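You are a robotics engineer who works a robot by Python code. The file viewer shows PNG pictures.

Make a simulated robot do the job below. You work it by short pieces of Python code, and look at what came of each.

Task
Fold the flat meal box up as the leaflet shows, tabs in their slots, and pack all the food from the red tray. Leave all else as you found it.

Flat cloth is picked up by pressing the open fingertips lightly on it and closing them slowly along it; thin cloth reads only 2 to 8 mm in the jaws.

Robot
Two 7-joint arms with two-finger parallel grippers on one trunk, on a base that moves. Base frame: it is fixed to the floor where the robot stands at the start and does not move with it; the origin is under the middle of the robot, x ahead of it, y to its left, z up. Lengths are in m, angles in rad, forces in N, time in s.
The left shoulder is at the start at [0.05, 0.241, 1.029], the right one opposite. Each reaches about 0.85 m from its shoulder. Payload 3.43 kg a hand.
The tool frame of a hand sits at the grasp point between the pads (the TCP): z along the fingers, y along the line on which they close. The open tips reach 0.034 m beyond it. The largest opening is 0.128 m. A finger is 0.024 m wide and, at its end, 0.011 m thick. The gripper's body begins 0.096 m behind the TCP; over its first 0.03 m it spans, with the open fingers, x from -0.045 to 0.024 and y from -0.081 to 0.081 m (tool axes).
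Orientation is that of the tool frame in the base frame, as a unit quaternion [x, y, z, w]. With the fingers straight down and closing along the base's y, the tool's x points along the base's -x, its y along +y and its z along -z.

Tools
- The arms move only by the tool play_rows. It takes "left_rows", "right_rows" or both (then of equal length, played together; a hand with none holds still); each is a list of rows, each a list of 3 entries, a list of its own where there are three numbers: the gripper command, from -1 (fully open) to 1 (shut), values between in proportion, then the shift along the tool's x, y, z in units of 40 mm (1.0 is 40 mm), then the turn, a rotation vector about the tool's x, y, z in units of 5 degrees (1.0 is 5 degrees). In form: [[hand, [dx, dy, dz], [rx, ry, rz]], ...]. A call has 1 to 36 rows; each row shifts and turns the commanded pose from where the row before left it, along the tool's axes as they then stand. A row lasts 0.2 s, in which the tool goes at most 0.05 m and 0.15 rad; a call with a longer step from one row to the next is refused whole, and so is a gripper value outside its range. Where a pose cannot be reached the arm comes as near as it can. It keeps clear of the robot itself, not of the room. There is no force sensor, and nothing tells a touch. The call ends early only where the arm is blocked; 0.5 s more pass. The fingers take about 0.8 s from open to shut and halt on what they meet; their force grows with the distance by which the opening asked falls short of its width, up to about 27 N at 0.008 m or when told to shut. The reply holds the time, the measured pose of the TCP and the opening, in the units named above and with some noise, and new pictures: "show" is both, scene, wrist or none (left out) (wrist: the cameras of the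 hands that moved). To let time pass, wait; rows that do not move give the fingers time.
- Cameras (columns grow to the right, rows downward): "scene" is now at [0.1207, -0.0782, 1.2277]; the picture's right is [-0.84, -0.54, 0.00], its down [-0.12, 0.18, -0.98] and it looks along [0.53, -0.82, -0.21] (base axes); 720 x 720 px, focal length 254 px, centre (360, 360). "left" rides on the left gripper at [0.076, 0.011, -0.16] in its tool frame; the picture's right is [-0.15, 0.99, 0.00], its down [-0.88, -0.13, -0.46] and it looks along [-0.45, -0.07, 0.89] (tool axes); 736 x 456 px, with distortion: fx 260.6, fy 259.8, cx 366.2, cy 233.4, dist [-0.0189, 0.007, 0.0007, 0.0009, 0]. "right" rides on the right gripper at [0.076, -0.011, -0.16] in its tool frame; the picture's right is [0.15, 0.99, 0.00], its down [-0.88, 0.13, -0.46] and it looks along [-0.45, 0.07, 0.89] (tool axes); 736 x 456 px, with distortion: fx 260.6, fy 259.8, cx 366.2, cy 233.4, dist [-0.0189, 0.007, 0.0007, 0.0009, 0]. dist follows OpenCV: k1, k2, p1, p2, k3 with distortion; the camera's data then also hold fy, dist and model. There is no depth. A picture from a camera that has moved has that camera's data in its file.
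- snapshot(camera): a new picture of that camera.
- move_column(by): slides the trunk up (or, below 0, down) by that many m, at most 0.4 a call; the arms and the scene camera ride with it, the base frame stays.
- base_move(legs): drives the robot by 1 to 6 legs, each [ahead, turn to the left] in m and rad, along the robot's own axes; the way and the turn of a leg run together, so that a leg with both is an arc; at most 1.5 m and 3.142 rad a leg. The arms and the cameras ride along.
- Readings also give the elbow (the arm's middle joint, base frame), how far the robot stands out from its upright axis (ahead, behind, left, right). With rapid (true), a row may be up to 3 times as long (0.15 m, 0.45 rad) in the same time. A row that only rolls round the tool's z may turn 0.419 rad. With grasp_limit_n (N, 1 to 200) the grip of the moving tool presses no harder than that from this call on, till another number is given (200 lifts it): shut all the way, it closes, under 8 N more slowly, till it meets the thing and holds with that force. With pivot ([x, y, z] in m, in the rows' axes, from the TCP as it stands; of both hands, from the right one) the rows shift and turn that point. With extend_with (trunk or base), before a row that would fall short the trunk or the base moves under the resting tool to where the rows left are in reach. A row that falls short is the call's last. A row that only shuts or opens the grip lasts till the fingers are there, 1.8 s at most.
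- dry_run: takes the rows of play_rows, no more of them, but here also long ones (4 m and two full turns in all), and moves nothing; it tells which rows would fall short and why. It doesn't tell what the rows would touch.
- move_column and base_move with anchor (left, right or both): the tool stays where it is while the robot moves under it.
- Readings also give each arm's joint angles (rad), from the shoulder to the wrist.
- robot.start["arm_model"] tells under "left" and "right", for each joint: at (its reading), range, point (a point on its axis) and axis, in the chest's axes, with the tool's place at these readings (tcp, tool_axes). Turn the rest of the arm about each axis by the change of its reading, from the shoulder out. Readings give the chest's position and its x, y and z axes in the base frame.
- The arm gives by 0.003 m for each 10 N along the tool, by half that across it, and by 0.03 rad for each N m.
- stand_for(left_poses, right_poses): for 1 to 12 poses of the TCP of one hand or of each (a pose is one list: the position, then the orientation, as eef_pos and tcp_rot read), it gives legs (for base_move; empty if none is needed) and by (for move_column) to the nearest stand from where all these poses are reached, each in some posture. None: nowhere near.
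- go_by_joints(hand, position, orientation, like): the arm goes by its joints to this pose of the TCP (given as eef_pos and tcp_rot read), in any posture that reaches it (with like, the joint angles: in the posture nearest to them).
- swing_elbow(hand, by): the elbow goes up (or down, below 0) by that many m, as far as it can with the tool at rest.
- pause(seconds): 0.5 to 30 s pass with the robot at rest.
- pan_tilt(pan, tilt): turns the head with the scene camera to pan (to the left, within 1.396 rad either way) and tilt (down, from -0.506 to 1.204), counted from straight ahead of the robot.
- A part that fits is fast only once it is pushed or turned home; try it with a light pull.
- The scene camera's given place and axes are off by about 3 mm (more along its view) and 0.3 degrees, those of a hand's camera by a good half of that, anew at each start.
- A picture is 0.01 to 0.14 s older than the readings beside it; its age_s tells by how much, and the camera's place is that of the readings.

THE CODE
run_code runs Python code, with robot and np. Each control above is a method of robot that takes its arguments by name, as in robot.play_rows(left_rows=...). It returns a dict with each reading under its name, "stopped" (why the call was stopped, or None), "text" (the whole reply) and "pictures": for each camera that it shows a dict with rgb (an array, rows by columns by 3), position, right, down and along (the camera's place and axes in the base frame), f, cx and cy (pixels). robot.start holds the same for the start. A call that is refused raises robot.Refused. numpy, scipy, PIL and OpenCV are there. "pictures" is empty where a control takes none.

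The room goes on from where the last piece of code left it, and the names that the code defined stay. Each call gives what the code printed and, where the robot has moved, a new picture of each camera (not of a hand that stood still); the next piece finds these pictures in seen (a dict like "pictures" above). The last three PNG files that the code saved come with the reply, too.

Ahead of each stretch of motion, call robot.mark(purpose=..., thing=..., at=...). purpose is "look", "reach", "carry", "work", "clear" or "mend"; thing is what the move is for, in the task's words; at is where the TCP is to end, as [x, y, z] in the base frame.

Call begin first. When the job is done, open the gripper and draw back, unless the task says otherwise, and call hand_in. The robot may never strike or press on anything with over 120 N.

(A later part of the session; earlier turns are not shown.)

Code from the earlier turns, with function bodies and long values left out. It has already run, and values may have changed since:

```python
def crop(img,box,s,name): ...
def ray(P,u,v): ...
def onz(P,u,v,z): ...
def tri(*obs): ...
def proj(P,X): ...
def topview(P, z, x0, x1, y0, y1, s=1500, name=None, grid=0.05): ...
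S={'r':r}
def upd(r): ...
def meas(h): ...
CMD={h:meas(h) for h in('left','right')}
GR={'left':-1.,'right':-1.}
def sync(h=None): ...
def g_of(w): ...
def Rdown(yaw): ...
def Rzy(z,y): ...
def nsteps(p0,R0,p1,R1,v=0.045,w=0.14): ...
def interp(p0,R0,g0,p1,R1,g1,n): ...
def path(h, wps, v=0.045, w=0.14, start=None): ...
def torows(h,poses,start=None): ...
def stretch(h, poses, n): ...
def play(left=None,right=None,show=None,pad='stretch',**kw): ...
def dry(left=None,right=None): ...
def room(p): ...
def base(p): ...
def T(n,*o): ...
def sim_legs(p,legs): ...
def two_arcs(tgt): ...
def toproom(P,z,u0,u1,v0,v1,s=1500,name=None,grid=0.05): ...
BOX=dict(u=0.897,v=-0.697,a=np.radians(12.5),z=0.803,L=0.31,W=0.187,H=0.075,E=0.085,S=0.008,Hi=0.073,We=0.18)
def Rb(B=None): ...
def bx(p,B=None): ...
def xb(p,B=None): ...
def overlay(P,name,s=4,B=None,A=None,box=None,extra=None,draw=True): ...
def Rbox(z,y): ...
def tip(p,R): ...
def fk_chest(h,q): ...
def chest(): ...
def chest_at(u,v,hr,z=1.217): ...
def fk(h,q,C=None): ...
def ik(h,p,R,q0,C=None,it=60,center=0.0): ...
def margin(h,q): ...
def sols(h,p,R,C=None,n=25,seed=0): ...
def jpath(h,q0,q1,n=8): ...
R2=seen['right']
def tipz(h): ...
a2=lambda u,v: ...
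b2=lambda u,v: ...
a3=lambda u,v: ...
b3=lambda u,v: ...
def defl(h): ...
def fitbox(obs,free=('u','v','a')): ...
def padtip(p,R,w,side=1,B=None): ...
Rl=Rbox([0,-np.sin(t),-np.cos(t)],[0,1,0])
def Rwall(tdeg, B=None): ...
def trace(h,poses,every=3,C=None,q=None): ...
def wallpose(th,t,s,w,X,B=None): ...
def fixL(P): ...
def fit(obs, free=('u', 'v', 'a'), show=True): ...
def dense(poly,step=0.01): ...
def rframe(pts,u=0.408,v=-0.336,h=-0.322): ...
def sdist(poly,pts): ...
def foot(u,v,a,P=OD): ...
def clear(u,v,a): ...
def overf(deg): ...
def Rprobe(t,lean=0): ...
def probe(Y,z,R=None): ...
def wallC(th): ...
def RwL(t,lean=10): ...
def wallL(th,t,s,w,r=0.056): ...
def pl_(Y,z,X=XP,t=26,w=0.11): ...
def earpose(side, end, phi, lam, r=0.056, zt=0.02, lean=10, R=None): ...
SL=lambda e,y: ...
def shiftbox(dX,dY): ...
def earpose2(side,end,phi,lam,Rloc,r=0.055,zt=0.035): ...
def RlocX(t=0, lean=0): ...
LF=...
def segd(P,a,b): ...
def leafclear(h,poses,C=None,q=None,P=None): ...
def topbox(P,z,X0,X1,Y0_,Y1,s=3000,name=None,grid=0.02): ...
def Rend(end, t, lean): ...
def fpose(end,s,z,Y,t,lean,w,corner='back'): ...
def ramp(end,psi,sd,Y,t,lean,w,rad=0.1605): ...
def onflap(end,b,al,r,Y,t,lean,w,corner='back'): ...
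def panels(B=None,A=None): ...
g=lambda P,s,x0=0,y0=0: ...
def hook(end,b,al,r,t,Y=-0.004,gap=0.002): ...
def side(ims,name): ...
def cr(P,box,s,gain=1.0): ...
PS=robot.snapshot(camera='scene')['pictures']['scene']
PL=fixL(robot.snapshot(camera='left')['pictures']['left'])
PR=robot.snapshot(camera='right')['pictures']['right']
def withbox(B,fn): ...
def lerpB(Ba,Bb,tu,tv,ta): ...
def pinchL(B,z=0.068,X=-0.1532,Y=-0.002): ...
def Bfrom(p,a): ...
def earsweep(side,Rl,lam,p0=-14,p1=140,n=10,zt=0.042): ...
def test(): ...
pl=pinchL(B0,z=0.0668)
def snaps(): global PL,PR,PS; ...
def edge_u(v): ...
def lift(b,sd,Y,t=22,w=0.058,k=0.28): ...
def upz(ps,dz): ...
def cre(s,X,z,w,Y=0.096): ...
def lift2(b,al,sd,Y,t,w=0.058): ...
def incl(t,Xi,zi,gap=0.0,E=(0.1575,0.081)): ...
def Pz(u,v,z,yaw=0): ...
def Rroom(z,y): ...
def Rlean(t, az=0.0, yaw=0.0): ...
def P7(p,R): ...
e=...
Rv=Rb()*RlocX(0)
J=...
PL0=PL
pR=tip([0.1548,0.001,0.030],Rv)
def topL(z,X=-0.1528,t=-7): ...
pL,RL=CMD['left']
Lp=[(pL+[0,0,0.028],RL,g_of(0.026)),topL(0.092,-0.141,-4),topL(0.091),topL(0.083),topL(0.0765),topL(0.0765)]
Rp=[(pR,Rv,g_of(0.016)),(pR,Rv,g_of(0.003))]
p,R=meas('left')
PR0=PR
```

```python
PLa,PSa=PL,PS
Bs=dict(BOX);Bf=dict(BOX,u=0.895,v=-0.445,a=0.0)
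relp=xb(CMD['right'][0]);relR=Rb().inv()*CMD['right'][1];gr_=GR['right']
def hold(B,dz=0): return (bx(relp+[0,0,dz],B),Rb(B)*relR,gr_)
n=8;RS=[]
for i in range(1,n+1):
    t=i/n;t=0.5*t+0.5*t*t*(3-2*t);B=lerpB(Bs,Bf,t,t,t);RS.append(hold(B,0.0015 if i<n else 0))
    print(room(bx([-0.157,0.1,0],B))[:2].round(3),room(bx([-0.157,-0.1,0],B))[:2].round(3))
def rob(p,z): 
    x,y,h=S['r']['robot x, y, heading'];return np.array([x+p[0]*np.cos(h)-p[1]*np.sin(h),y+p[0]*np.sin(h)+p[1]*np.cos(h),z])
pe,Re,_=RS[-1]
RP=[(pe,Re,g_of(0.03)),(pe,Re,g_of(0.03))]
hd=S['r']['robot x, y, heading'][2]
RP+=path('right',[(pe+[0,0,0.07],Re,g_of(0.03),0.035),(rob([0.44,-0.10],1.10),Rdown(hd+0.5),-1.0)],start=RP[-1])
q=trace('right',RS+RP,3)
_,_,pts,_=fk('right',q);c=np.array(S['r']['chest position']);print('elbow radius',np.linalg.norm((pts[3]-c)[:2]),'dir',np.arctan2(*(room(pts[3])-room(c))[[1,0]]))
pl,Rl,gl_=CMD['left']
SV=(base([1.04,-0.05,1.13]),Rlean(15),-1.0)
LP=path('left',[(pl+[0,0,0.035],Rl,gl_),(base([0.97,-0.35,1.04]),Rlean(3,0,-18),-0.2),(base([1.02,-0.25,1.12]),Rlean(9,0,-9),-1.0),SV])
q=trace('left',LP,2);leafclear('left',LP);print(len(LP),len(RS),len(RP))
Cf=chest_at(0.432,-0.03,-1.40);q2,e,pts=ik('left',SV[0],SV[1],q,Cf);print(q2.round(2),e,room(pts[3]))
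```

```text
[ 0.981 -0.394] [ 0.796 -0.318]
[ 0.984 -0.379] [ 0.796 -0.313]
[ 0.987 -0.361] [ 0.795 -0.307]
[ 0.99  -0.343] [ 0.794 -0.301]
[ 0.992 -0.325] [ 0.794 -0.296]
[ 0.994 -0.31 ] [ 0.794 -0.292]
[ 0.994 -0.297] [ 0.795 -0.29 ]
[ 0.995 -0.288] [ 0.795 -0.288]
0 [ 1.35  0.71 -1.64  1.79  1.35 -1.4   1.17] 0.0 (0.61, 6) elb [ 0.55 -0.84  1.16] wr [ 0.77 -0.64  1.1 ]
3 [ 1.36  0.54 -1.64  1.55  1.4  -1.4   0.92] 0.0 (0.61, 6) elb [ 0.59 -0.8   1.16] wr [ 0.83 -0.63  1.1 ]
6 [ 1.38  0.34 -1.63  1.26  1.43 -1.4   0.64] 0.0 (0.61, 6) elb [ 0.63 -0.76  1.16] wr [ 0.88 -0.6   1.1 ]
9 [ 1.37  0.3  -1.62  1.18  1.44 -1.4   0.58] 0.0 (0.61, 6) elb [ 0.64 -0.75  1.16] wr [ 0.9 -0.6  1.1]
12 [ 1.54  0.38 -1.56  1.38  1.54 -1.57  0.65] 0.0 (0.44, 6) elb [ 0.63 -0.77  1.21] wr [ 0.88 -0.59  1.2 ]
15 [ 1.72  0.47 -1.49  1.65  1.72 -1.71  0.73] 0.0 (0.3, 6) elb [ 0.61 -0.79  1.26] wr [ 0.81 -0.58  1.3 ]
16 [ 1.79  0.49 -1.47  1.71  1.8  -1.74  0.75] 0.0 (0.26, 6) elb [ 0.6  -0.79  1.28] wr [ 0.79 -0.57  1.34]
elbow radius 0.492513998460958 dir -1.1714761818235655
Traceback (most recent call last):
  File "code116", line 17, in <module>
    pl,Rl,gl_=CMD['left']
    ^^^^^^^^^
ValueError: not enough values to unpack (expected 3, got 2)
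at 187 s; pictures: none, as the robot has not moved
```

```python
qs=trace('right',RS,99)
for a_,b_,z_ in((0.44,-0.10,1.10),(0.42,0.0,1.12),(0.36,0.0,1.12),(0.45,0.03,1.14)):
    RP=[(pe,Re,g_of(0.03)),(pe,Re,g_of(0.03))]
    RP+=path('right',[(pe+[0,0,0.07],Re,g_of(0.03),0.035),(rob([a_,b_],z_),Rdown(hd+0.5),-1.0)],start=RP[-1])
    q=qs
    for p,R,_ in RP: q,e,pts=ik('right',p,R,q)
    print(a_,b_,z_,q.round(2),margin('right',q),'elbow r',np.linalg.norm((pts[3]-c)[:2]).round(3),'z',pts[3][2].round(3),room(p).round(2))
pl,Rl=CMD['left'];gl_=GR['left']
SV=(base([1.04,-0.05,1.13]),Rlean(15),-1.0)
LP=path('left',[(pl+[0,0,0.035],Rl,gl_),(base([0.97,-0.35,1.04]),Rlean(3,0,-18),-0.2),(base([1.02,-0.25,1.12]),Rlean(9,0,-9),-1.0),SV])
q=trace('left',LP,2);leafclear('left',LP);print(len(LP),len(RS),len(RP))
Cf=chest_at(0.432,-0.03,-1.40);q2=q
for s in np.linspace(0,1,8):
    q2,e,pts=ik('left',SV[0],SV[1],q2,chest_at(0.408,-0.336,-0.322-1.33*s));print(q2.round(2),round(e,4),room(pts[3]).round(2))
for s in np.linspace(0,1,5):
    q2,e,pts=ik('left',SV[0],SV[1],q2,chest_at(0.408+0.024*s,-0.336+0.31*s,-1.65+0.2*s));print(q2.round(2),round(e,4),room(pts[3]).round(2))
```

```text
0 [ 1.35  0.71 -1.64  1.79  1.35 -1.4   1.17] 0.0 (0.61, 6) elb [ 0.55 -0.84  1.16] wr [ 0.77 -0.64  1.1 ]
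7 [ 1.37  0.3  -1.62  1.18  1.44 -1.4   0.58] 0.0 (0.61, 6) elb [ 0.64 -0.75  1.16] wr [ 0.9 -0.6  1.1]
0.44 -0.1 1.1 [ 1.79  0.49 -1.47  1.71  1.8  -1.74  0.75] (0.26, 6) elbow r 0.493 z 1.28 [ 0.79 -0.57  1.1 ]
0.42 0.0 1.12 [ 1.83  0.2  -1.44  1.55  1.83 -1.75  0.89] (0.26, 6) elbow r 0.447 z 1.298 [ 0.81 -0.47  1.12]
0.36 0.0 1.12 [ 1.84  0.23 -1.4   1.77  1.88 -1.74  1.09] (0.27, 6) elbow r 0.451 z 1.301 [ 0.75 -0.45  1.12]
0.45 0.03 1.14 [ 1.87  0.07 -1.46  1.3   1.83 -1.77  0.78] (0.23, 6) elbow r 0.422 z 1.311 [ 0.84 -0.45  1.14]
0 [ 1.6   0.51 -1.71  1.71  1.52 -1.55  1.1 ] 0.0 (0.45, 6) elb [ 0.84 -0.09  1.22] wr [ 0.88 -0.38  1.18]
2 [ 1.68  0.55 -1.64  1.55  1.61 -1.59  0.97] 0.0 (0.42, 6) elb [ 0.84 -0.08  1.24] wr [ 0.93 -0.36  1.25]
4 [ 1.76  0.61 -1.6   1.46  1.65 -1.63  0.9 ] 0.0 (0.38, 6) elb [ 0.83 -0.06  1.27] wr [ 0.96 -0.32  1.3 ]
6 [ 1.84  0.71 -1.6   1.45  1.64 -1.67  0.86] 0.0 (0.34, 6) elb [ 0.82 -0.02  1.28] wr [ 0.98 -0.27  1.33]
8 [ 1.89  0.86 -1.61  1.48  1.62 -1.69  0.81] 0.0 (0.32, 6) elb [0.8  0.02 1.28] wr [ 0.98 -0.21  1.35]
10 [ 1.92  1.05 -1.61  1.52  1.57 -1.69  0.72] 0.0 (0.32, 6) elb [0.77 0.07 1.27] wr [ 0.98 -0.13  1.36]
12 [ 1.94  1.2  -1.6   1.5   1.53 -1.68  0.6 ] 0.0 (0.33, 6) elb [0.74 0.1  1.26] wr [ 0.98 -0.05  1.36]
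clear upper,fore,wrist,body,cam,fingers [0.124 0.104 0.105 0.059 0.142 0.059] at rows [0 0 1 1 1 5]
13 8 10
[ 1.93  1.19 -1.6   1.5   1.53 -1.67  0.61] 0.0 [0.74 0.1  1.26]
[ 2.04  1.51 -1.61  1.65  1.47 -1.78  0.61] 0.0 [0.75 0.1  1.23]
[ 2.12  1.81 -1.52  1.74  1.37 -1.95  0.55] 0.0 [0.77 0.08 1.19]
[ 1.94  2.08 -1.25  1.77  1.36 -2.    0.45] 0.0 [0.76 0.05 1.17]
[ 1.83  2.36 -1.1   1.75  1.36 -2.    0.33] 0.0 [0.75 0.02 1.17]
[ 1.81  2.57 -1.    1.66  1.32 -2.01  0.18] 0.0156 [ 0.76 -0.02  1.17]
[ 1.86  2.57 -0.83  1.54  1.16 -2.01 -0.  ] 0.1228 [ 0.81 -0.1   1.16]
[ 1.9   2.57 -0.56  1.37  0.85 -2.01 -0.25] 0.1778 [ 0.84 -0.17  1.15]
[ 1.9   2.57 -0.56  1.37  0.86 -2.01 -0.25] 0.1779 [ 0.84 -0.17  1.15]
[ 1.89  2.57 -0.78  1.74  1.25 -2.01  0.2 ] 0.2088 [ 0.84 -0.08  1.15]
[ 1.85  2.57 -0.93  1.93  1.4  -2.01  0.52] 0.1406 [0.84 0.02 1.16]
[ 1.76  2.57 -1.03  2.05  1.49 -2.01  0.82] 0.0331 [0.84 0.12 1.18]
[ 1.61  2.39 -1.06  2.12  1.58 -1.94  1.13] 0.0 [0.87 0.19 1.22]
at 187 s; pictures: none, as the robot has not moved
```

```python
RP=[(pe,Re,g_of(0.03)),(pe,Re,g_of(0.03))]
RP+=path('right',[(pe+[0,0,0.07],Re,g_of(0.03),0.035),(rob([0.40,-0.02],1.12),Rdown(hd+0.4),-1.0)],start=RP[-1])
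R1_=[(CMD['right'][0],CMD['right'][1],gr_)]*2+RS
L1_=LP[:10];L2_=LP[10:]
dry(LP,R1_+RP)
# distance between the hands
for (a_,_,_),(b_,_,_) in zip(L1_+L2_+[LP[-1]]*10,R1_+RP): print(round(float(np.linalg.norm(a_-b_)),2),end=' ')
robot.mark(purpose='carry',thing='folded meal box, wholly onto the shelf',at=list(map(float,pe)))
r=play(left=L1_,right=R1_)
robot.mark(purpose='clear',thing='folded meal box',at=list(map(float,RP[-1][0])))
r=play(left=L2_,right=RP,pad='hold')
BOX.update(Bf);snaps();PLb,PSb=PL,PS
crop(PL,(0,0,736,456),1.9,'l.png');gr=overlay(PR,'r.png',s=1.75,box=(0,0,736,456));gs=overlay(PS,'s.png',s=4,box=(60,300,460,520))
```

```text
left every row is in reach
right every row is in reach
0.33 0.35 0.37 0.38 0.4 0.42 0.45 0.47 0.49 0.52 0.55 0.59 0.61 0.6 0.58 0.56 0.54 0.52 0.51 0.5 left at [ 1.0015 -0.2841  1.1221] err [-0.2  2.7 -1.9] mm [ 0.   0.  -0.1] deg w 0.1279 q [1.852, 0.962, -1.536, 1.508, 1.564, -1.717, 0.763]
right at [ 0.8209 -0.6986  0.8665] err [-0.4  0.1  1. ] mm [-0.  -0.1 -0.2] deg w 0.0062 q [1.377, 0.298, -1.625, 1.192, 1.435, -1.398, 0.59]
left at [ 1.0259 -0.1692  1.1284] err [-1.5 -0.2 -1.6] mm [-0.   0.3 -0.1] deg w 0.1279 q [1.866, 1.203, -1.515, 1.497, 1.506, -1.696, 0.599]
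right at [ 0.7246 -0.5713  1.1204] err [ 3.8 -3.2  0.4] mm [ 0.1 -0.3 -0.3] deg w 0.1282 q [1.799, 0.276, -1.398, 1.67, 1.813, -1.773, 1.044]
r.png box (0, 0, 736, 456) scale 1.75
s.png box (60, 300, 460, 520) scale 3.25
at 192 s; pictures: scene, right, left, l.png, r.png, s.png
```

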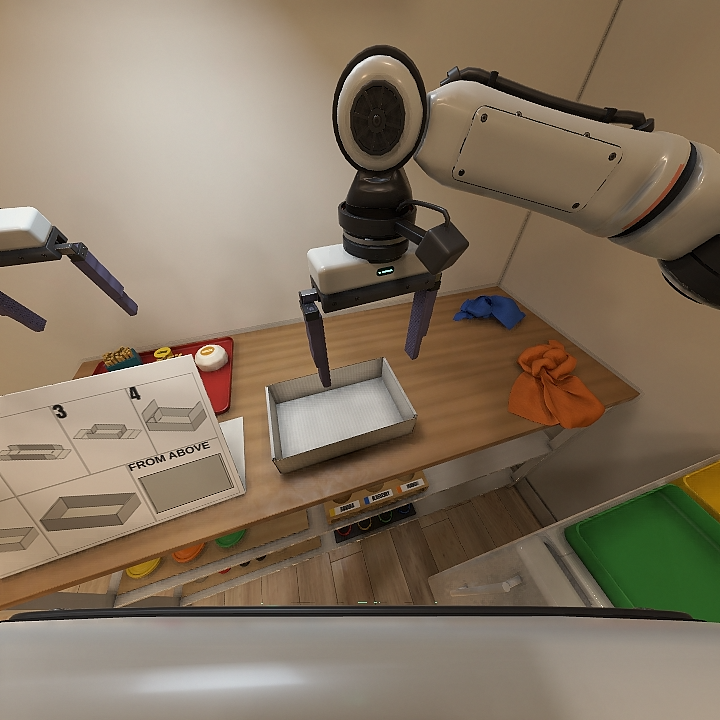

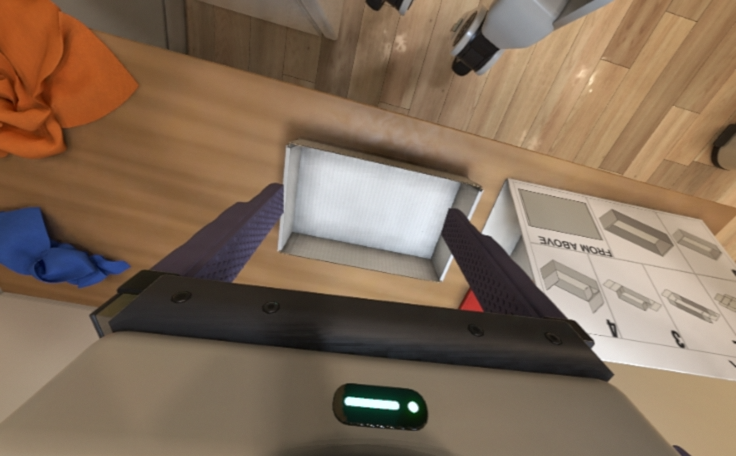

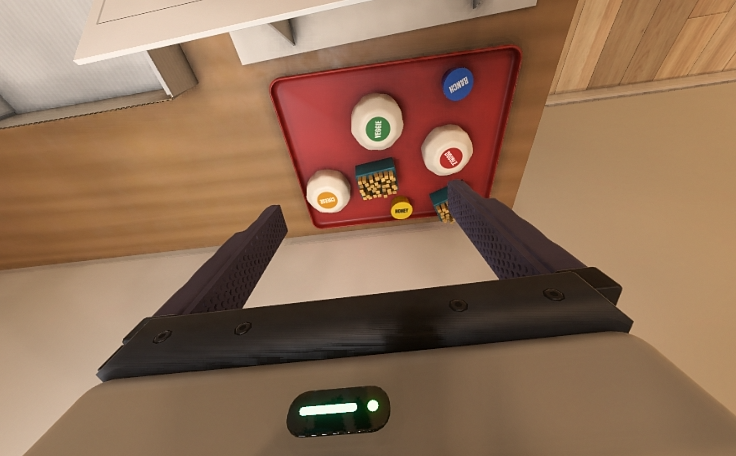

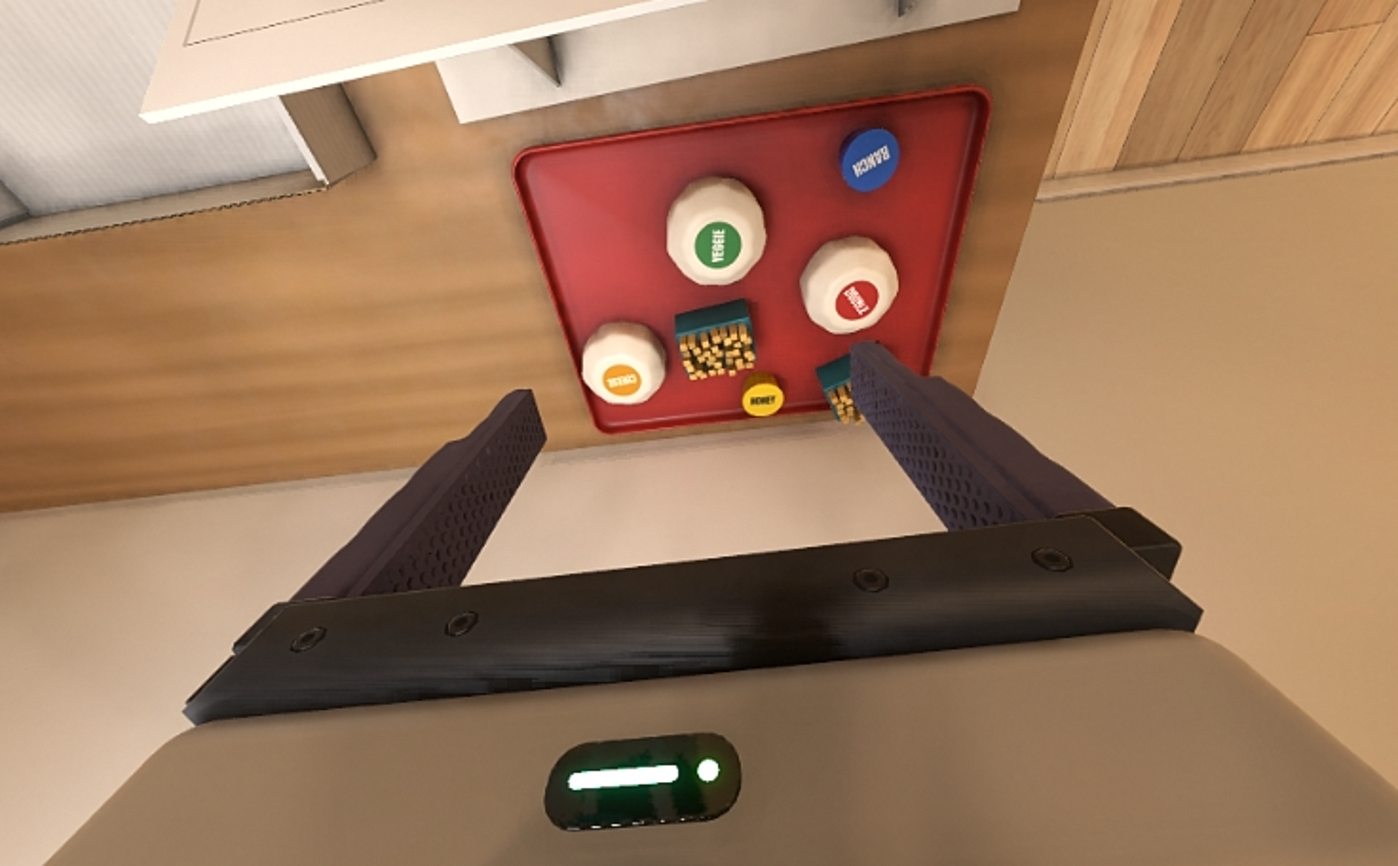

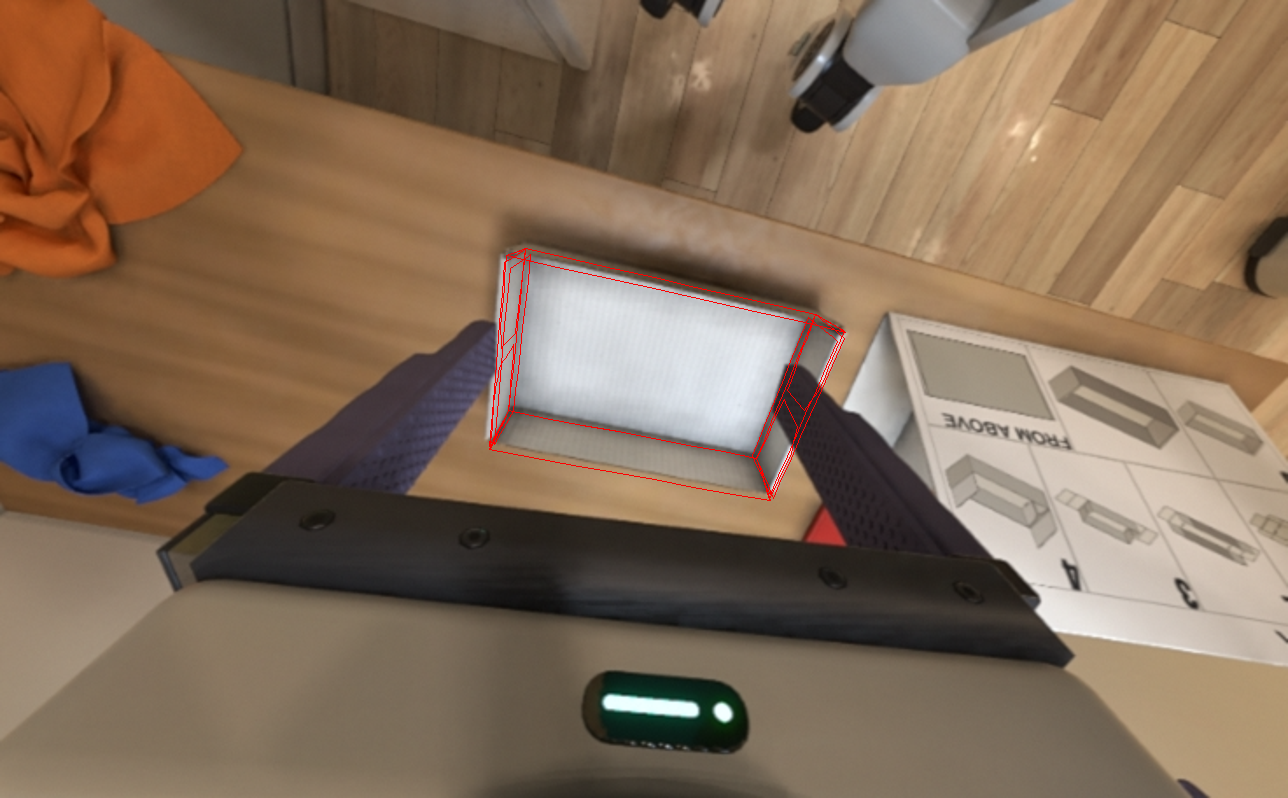

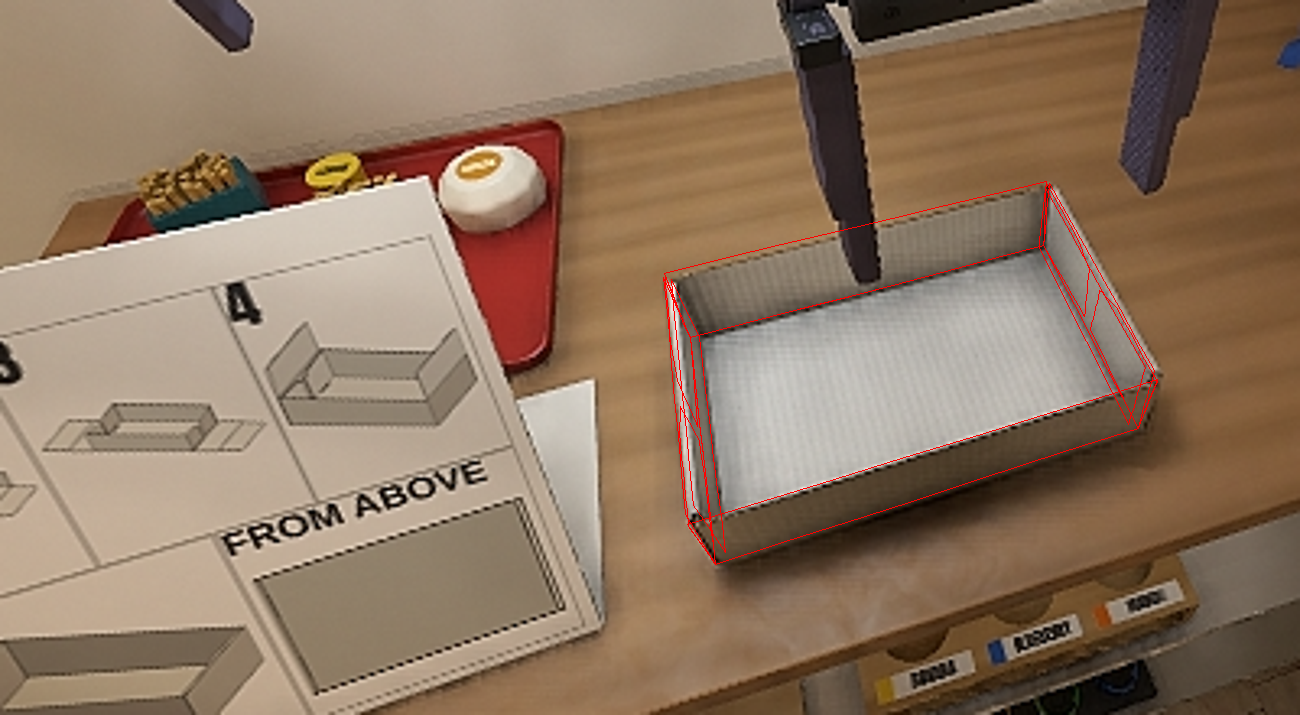

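```python
crop(PLb,(290,50,500,240),6,'l.png');crop(PLa,(560,90,736,330),5,'a.png');crop(PSb,(90,330,240,400),9,'s.png')
for P_ in (PLb,PLa,PSb): print(room(P_['position']))
```

```text
[ 0.9239 -0.0386  1.2638]
[ 0.8177 -0.3366  1.0739]
[ 0.551  -0.3878  1.3642]
at 192 s; pictures: l.png, a.png, s.png
```

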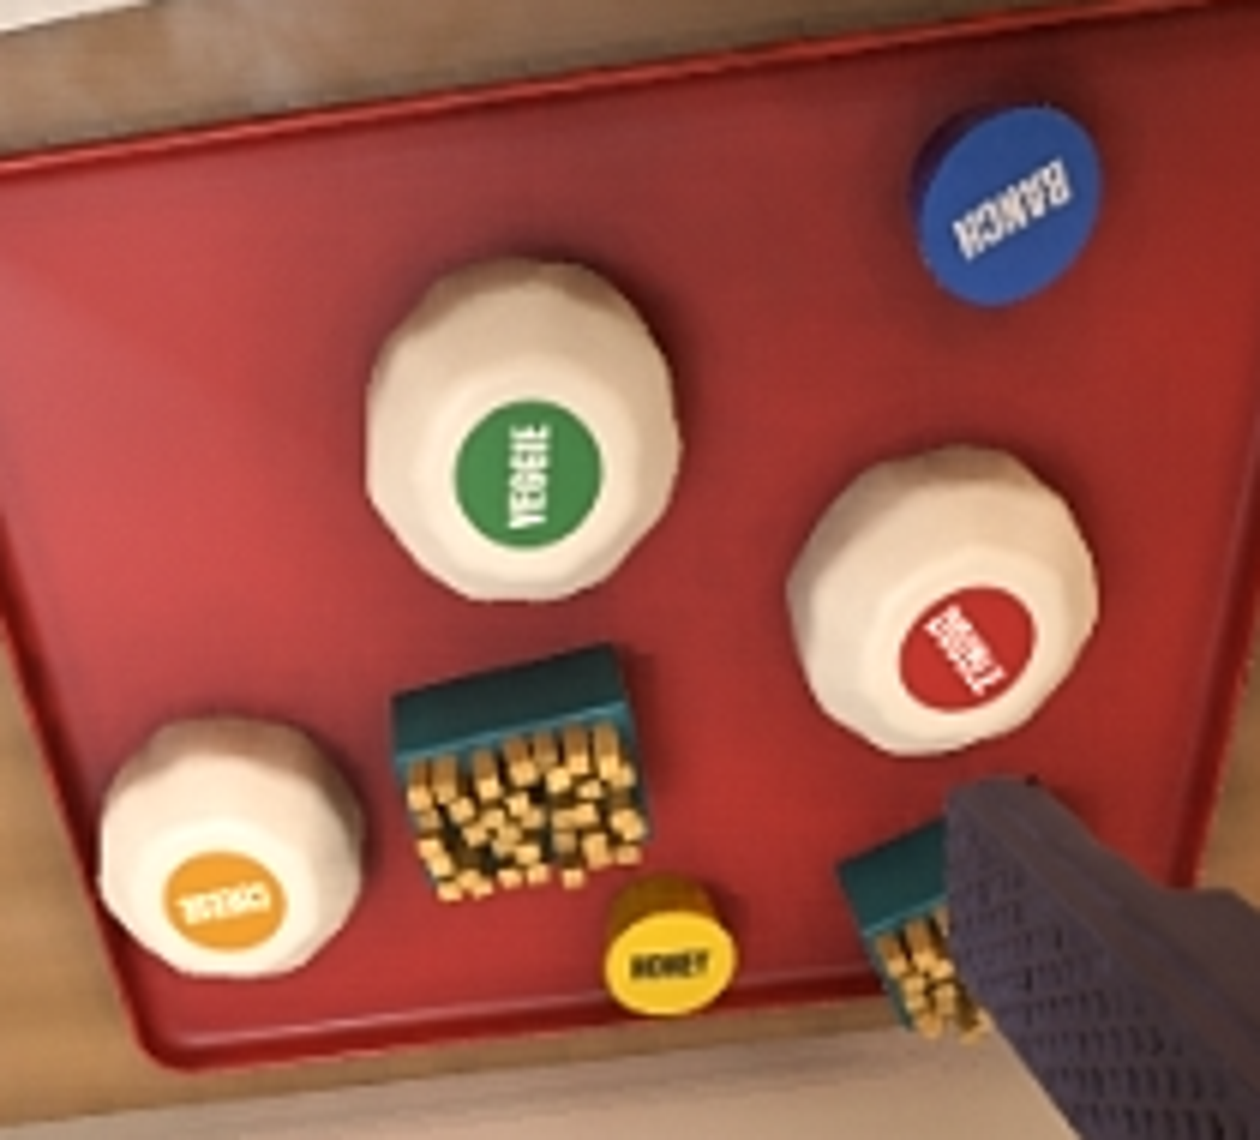

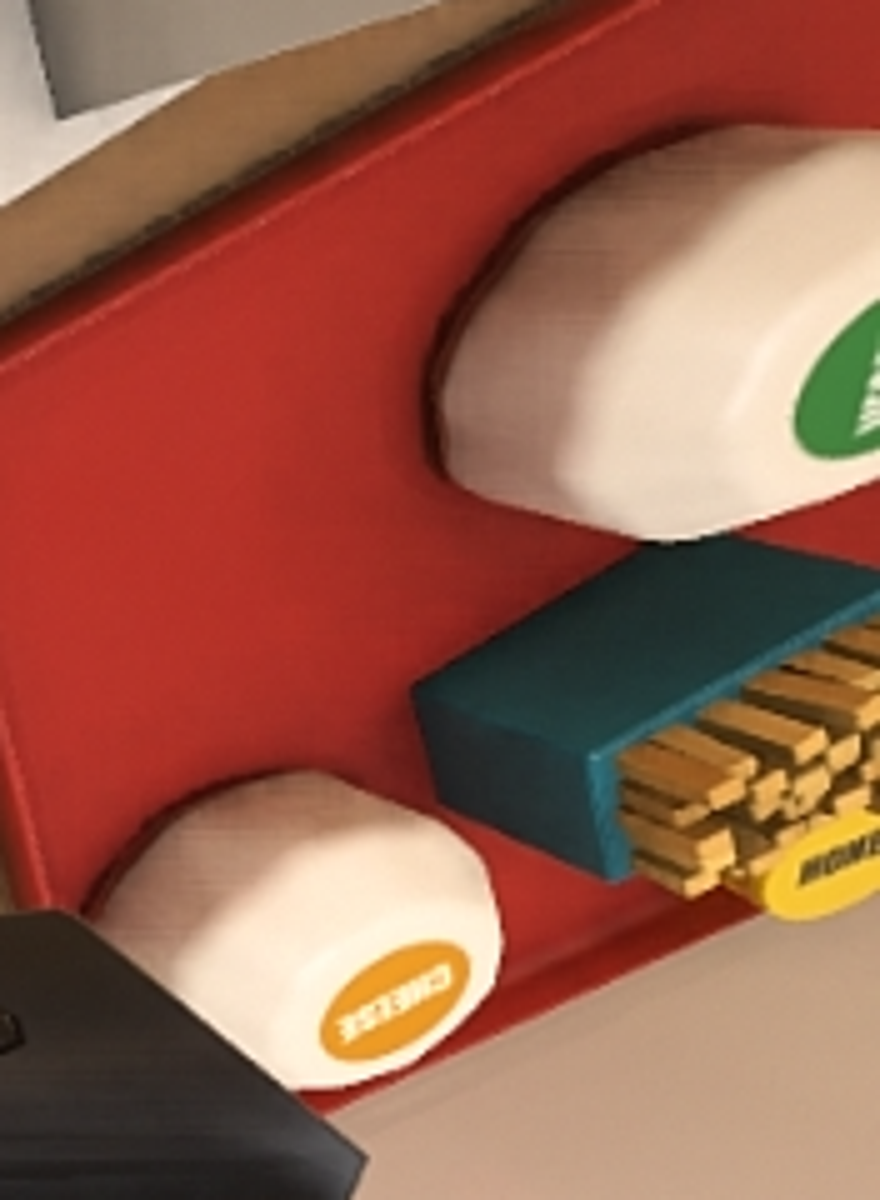

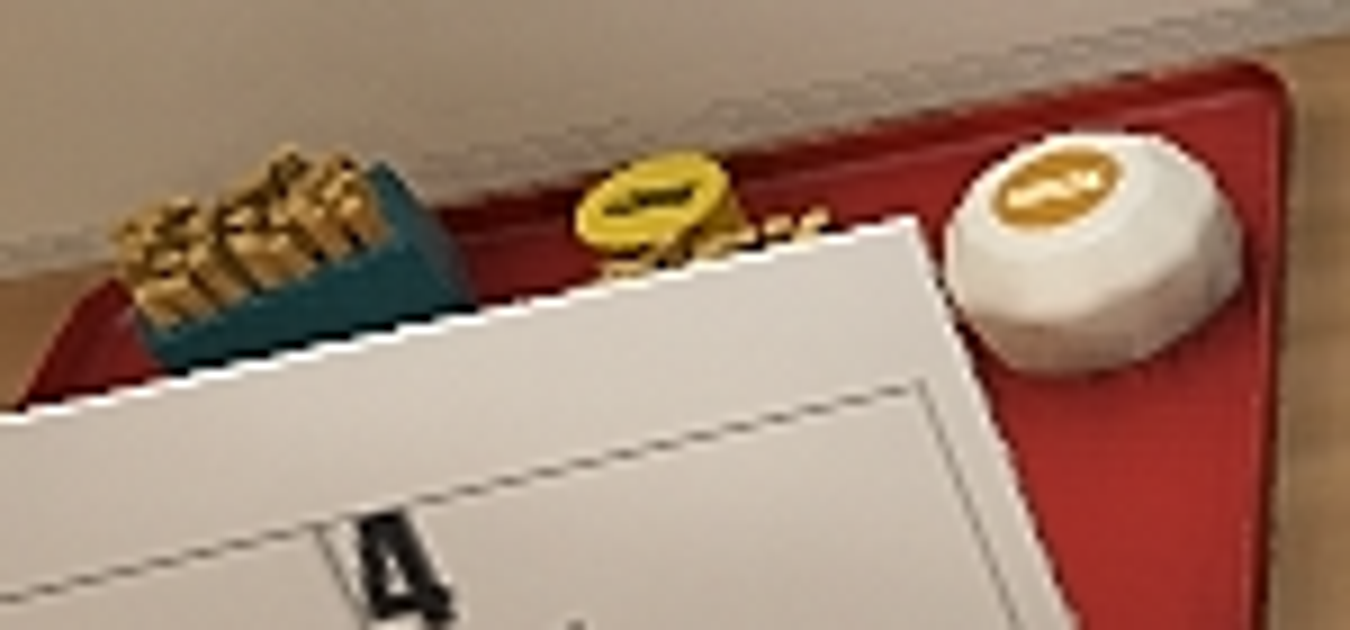

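```python
b_=g(PLb,6,290,50);a_=g(PLa,5,560,90);s_=g(PSb,9,90,330)
def T(nm,*o):
    x,e=tri(*o);print(nm,room(x),e);return room(x)
T('cheese',b_(225,900),a_(395,1000),s_(1055,188))
T('cheese',b_(225,900),a_(395,1000))
T('honey',b_(671,962),s_(650,202))
T('honey',b_(671,962),a_(862,860))
T('f1 top near-right',b_(394,757),a_(590,757))
T('f1 bottom near-right',b_(392,697),a_(412,692))
T('f1 tip',b_(420,797),a_(727,790))
T('f2 top near-right',b_(866,925),s_(420,240))
T('f2 top far-right',b_(905,1020),s_(382,163))
print('f1 top far-right',room(onz(*a_(612,882),0.858)))
crop(R2,(560,300,736,400),7,'a.png')
toproom(PLb,0.845,0.98,1.35,-0.22,0.24,s=2600,name='t.png',grid=0.02)
```

```text
cheese [ 1.2005 -0.1336  0.8538] [0.001, 0.0023, 0.0026]
cheese [ 1.1999 -0.1329  0.8558] [0.001, 0.001]
honey [1.2747 0.0102 0.8215] [0.0001, 0.0001]
honey [1.2646 0.0073 0.8374] [0.0025, 0.0025]
f1 top near-right [ 1.1632 -0.0726  0.8463] [0.0009, 0.0009]
f1 bottom near-right [ 1.1642 -0.0731  0.807 ] [0.0012, 0.0012]
f1 tip [ 1.1662 -0.0655  0.8658] [0.0006, 0.0006]
f2 top near-right [1.2685 0.0764 0.8266] [0.003, 0.003]
f2 top far-right [1.3068 0.0912 0.8341] [0.0013, 0.0013]
f1 top far-right [ 1.1931 -0.0816  0.858 ]
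at 192 s; pictures: a.png, t.png
```

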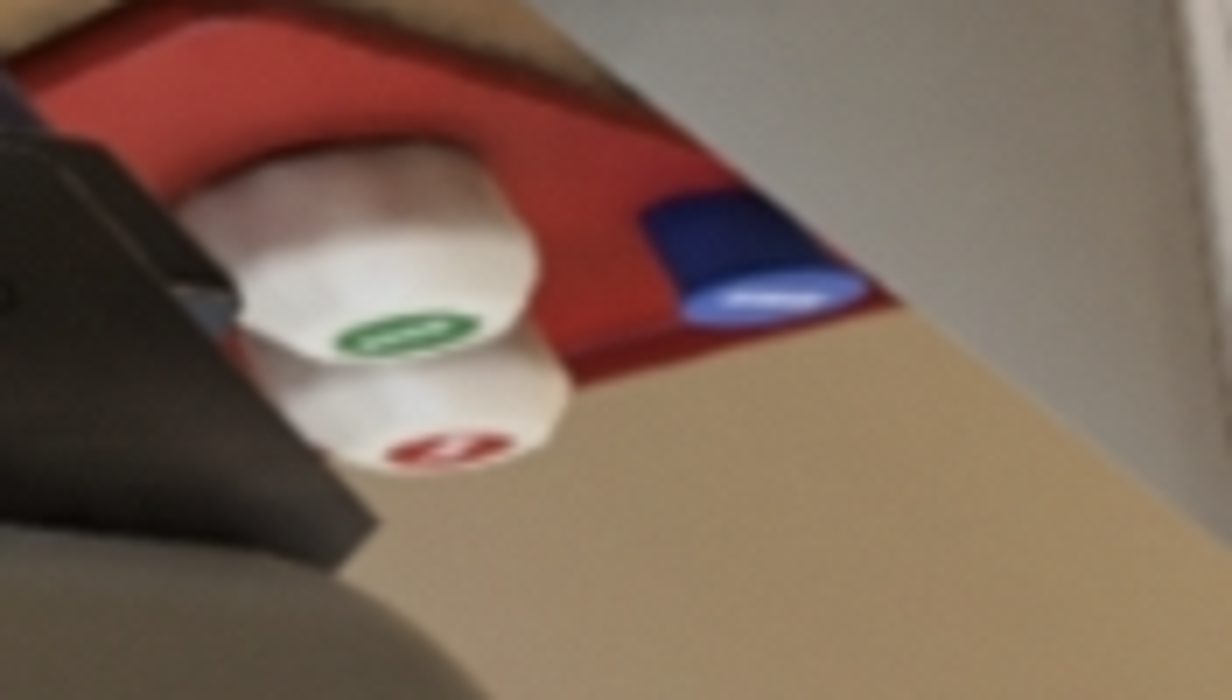

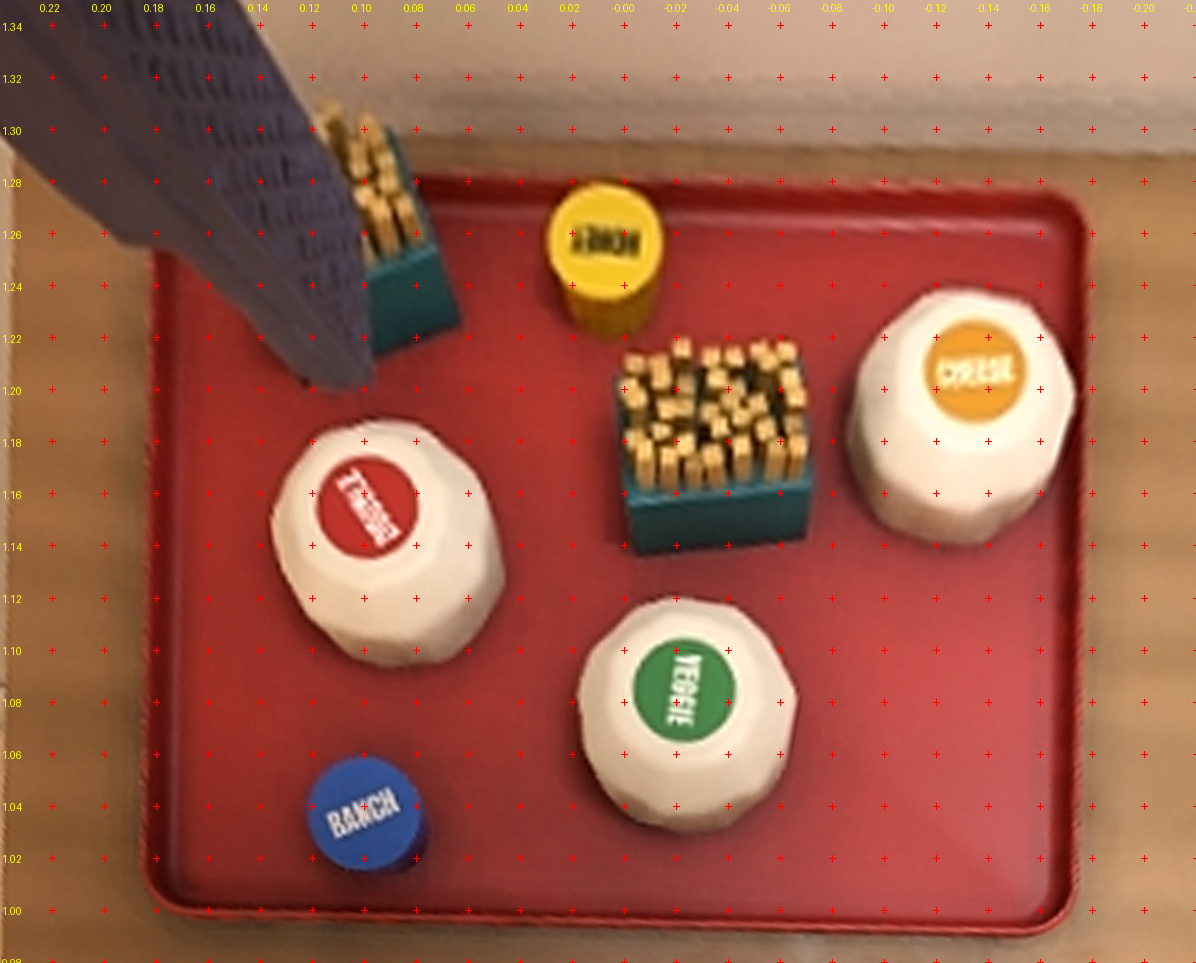

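```python
PRb=PR
x,y,h=S['r']['robot x, y, heading']
def torob(p): d=np.array(p)[:2]-[x,y];return np.array([d[0]*np.cos(h)+d[1]*np.sin(h),-d[0]*np.sin(h)+d[1]*np.cos(h)]).round(3)
for nm,uv in(('caster front L',(800,130)),('wheel outer L',(845,128)),('leg outer',(950,70)),('leg outer top',(1065,3)),('caster R',(650,15)),('wheel R',(708,26))):
    print(nm,[ (z,torob(onz(*gr(*uv),z)).tolist()) for z in(0.03,0.1,0.2,0.35)])
r2=g(R2,7,560,300)
T('veggie',b_(530,474),r2(408,335));T('double',b_(966,650),r2(449,449));T('ranch',b_(1011,205),r2(772,297))
crop(PRb,(340,0,640,110),4.5,'r.png')
ITEMS={'cheese':(1.200,-0.133),'veggie':(1.0803,-0.0235),'double':(1.149,0.095),'ranch':(1.040,0.103),'honey':(1.265,0.008),'f1':(1.1855,-0.034),'f2':(1.264,0.1155)}
tests=[('veggie',[1.08,-0.0235,0.843],Rlean(0)),('ranch',[1.04,0.103,0.842],Rlean(0,0,-60)),('double',[1.149,0.095,0.843],Rlean(0)),('f2',[1.258,0.113,0.853],Rlean(17,21,21)),('honey',[1.258,0.008,0.843],Rlean(14,0,0)),('cheese',[1.2,-0.133,0.843],Rlean(0,0,-80)),('boxfar',[0.93,-0.54,0.842],Rlean(0,0,-90)),('boxleft',[0.86,-0.35,0.842],Rlean(0,0,-90))]
qSV=S['r']['left_joint angles']
for hr in(-0.8,-1.0,-1.2,-1.4):
    su,sv=0.241*np.sin(-hr)+0.05*np.cos(hr),0.241*np.cos(hr)+0.05*np.sin(hr);uc=0.435;vc=-0.06-sv
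    C=chest_at(uc,vc,hr);print('heading',hr,'centre',round(vc,3),'shoulder',round(uc+su,3))
    for nm,p,R in tests:
        q,e,pts=ik('left',base(np.array(p)+[0,0,0.25]),R,qSV,C);
        for dz in(0.15,0.07,0): q,e,pts=ik('left',base(np.array(p)+[0,0,dz]),R,q,C)
        pr=room(pts);print('  ',nm,q.round(2),round(e,3),margin('left',q),'elb',pr[3].round(2),'leaf',round(min(segd(LF,pr[1],pr[3])-0.06,segd(LF,pr[3],pr[5])-0.055),3))
```

```text
caster front L [(0.03, [0.066, 0.212]), (0.1, [0.081, 0.197]), (0.2, [0.103, 0.175]), (0.35, [0.135, 0.142])]
wheel outer L [(0.03, [0.007, 0.3]), (0.1, [0.026, 0.28]), (0.2, [0.052, 0.251]), (0.35, [0.092, 0.207])]
leg outer [(0.03, [-0.2, 0.424]), (0.1, [-0.17, 0.397]), (0.2, [-0.127, 0.358]), (0.35, [-0.062, 0.3])]
leg outer top [(0.03, [-0.406, 0.542]), (0.1, [-0.364, 0.508]), (0.2, [-0.305, 0.46]), (0.35, [-0.215, 0.387])]
caster R [(0.03, [0.066, -0.203]), (0.1, [0.081, -0.195]), (0.2, [0.103, -0.184]), (0.35, [0.136, -0.167])]
wheel R [(0.03, [0.017, -0.085]), (0.1, [0.035, -0.084]), (0.2, [0.061, -0.082]), (0.35, [0.1, -0.079])]
veggie [ 1.0792 -0.0227  0.8554] [0.0007, 0.0007]
double [1.1478 0.0955 0.8551] [0.0013, 0.0013]
ranch [1.039  0.104  0.8339] [0.0003, 0.0003]
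heading -0.8 centre -0.192 shoulder 0.643
   veggie [ 1.75  1.61 -2.19  1.57  1.56 -1.13  0.77] 0.0 (0.37, 3) elb [0.87 0.15 1.21] leaf 0.03
   ranch [ 2.62  2.33 -2.28  1.61  0.93 -1.75 -0.77] 0.0 (0.24, 2) elb [0.75 0.17 1.04] leaf -0.049
   double [ 1.64  1.55 -2.18  1.06  1.86 -1.11  0.24] 0.0 (0.39, 3) elb [0.88 0.14 1.21] leaf 0.048
   f2 [ 1.26  1.35 -1.81  0.7   1.8  -0.92  0.52] 0.0 (0.66, 4) elb [0.91 0.09 1.19] leaf 0.048
   honey [ 1.25  1.26 -1.71  0.77  1.75 -0.96  0.31] 0.0 (0.73, 4) elb [0.93 0.06 1.18] leaf 0.045
   cheese [ 1.24  1.03 -1.52  0.79  1.62 -1.29 -0.85] 0.0 (0.72, 6) elb [ 0.94 -0.    1.16] leaf 0.037
   boxfar [ 1.33  0.17 -1.6   0.81  1.45 -1.36 -0.12] 0.0 (0.57, 2) elb [ 0.88 -0.25  1.14] leaf 0.046
   boxleft [ 1.26  0.81 -1.64  1.9   1.27 -1.36  0.36] 0.0 (0.62, 4) elb [ 0.94 -0.07  1.15] leaf 0.005
heading -1.0 centre -0.148 shoulder 0.665
   veggie [ 2.57  2.23 -2.41  1.67  1.04 -1.67  0.67] 0.0 (0.16, 3) elb [0.83 0.15 1.06] leaf -0.052
   ranch [ 2.55  2.55 -2.    1.7   0.81 -1.86 -0.83] 0.0 (0.01, 2) elb [0.75 0.15 1.01] leaf -0.045
   double [ 2.66  2.18 -2.24  1.2   0.95 -1.65  0.19] 0.0 (0.3, 1) elb [0.85 0.14 1.07] leaf -0.046
   f2 [ 1.87  1.67 -2.4   0.91  1.7  -0.89  0.65] 0.0 (0.16, 3) elb [0.92 0.12 1.2 ] leaf 0.058
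   honey [ 1.5   1.53 -2.1   0.96  1.83 -0.86  0.41] 0.0 (0.46, 3) elb [0.94 0.08 1.2 ] leaf 0.07
   cheese [ 1.24  1.31 -1.63  0.98  1.72 -1.21 -0.75] 0.0 (0.8, 6) elb [0.96 0.02 1.18] leaf 0.06
   boxfar [ 1.33  0.38 -1.58  0.91  1.45 -1.35 -0.03] 0.0 (0.66, 6) elb [ 0.9  -0.25  1.15] leaf 0.034
   boxleft [ 1.24  0.97 -1.63  1.95  1.27 -1.34  0.45] 0.0 (0.57, 4) elb [ 0.97 -0.08  1.15] leaf 0.002
heading -1.2 centre -0.101 shoulder 0.678
   veggie [ 2.57  2.48 -2.13  1.73  0.86 -1.83  0.57] 0.0 (0.09, 2) elb [0.83 0.12 1.01] leaf -0.046
   ranch [ 1.95  2.57 -1.96  1.76  1.23 -1.46 -0.58] 0.0 (0.0, 2) elb [0.77 0.22 1.12] leaf -0.027
   double [ 2.66  2.39 -1.87  1.27  0.69 -1.8   0.09] 0.0 (0.17, 2) elb [0.85 0.11 1.02] leaf -0.046
   f2 [ 2.56  2.18 -2.03  1.    0.78 -1.36  0.51] 0.0 (0.38, 2) elb [0.89 0.11 1.08] leaf -0.043
   honey [ 2.35  1.98 -2.36  1.06  1.24 -1.17  0.45] 0.0 (0.21, 3) elb [0.92 0.11 1.13] leaf 0.005
   cheese [ 1.52  1.53 -2.05  1.07  1.84 -1.11 -0.71] 0.0 (0.52, 3) elb [0.98 0.02 1.21] leaf 0.083
   boxfar [ 1.31  0.58 -1.56  0.96  1.47 -1.34  0.02] 0.0 (0.67, 6) elb [ 0.92 -0.25  1.15] leaf 0.031
   boxleft [ 1.23  1.14 -1.64  1.97  1.29 -1.29  0.51] 0.0 (0.54, 4) elb [ 0.98 -0.09  1.17] leaf 0.005
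heading -1.4 centre -0.052 shoulder 0.681
   veggie [ 2.34  2.57 -1.96  1.74  0.96 -1.75  0.65] 0.0 (0.0, 2) elb [0.83 0.14 1.04] leaf -0.047
   ranch [ 1.41  2.57 -2.07  1.77  1.6  -0.96 -0.49] 0.0 (0.0, 2) elb [0.82 0.22 1.25] leaf 0.017
   double [ 2.6   2.51 -1.6   1.29  0.58 -1.85  0.04] 0.0 (0.05, 2) elb [0.86 0.09 1.01] leaf -0.051
   f2 [ 2.66  2.35 -1.62  1.03  0.43 -1.49  0.34] 0.0 (0.21, 2) elb [0.9  0.07 1.04] leaf -0.049
   honey [ 2.6   2.29 -1.91  1.08  0.72 -1.45  0.26] 0.0 (0.28, 2) elb [0.91 0.07 1.05] leaf -0.047
   cheese [ 2.49  1.97 -2.43  1.09  1.28 -1.44 -0.7 ] 0.0 (0.13, 3) elb [0.96 0.04 1.12] leaf 0.001
   boxfar [ 1.29  0.77 -1.54  0.97  1.5  -1.32  0.03] 0.0 (0.68, 6) elb [ 0.92 -0.25  1.15] leaf 0.035
   boxleft [ 1.27  1.32 -1.7   1.98  1.32 -1.22  0.54] 0.0 (0.53, 4) elb [ 0.99 -0.1   1.19] leaf 0.013
at 192 s; pictures: r.png
```

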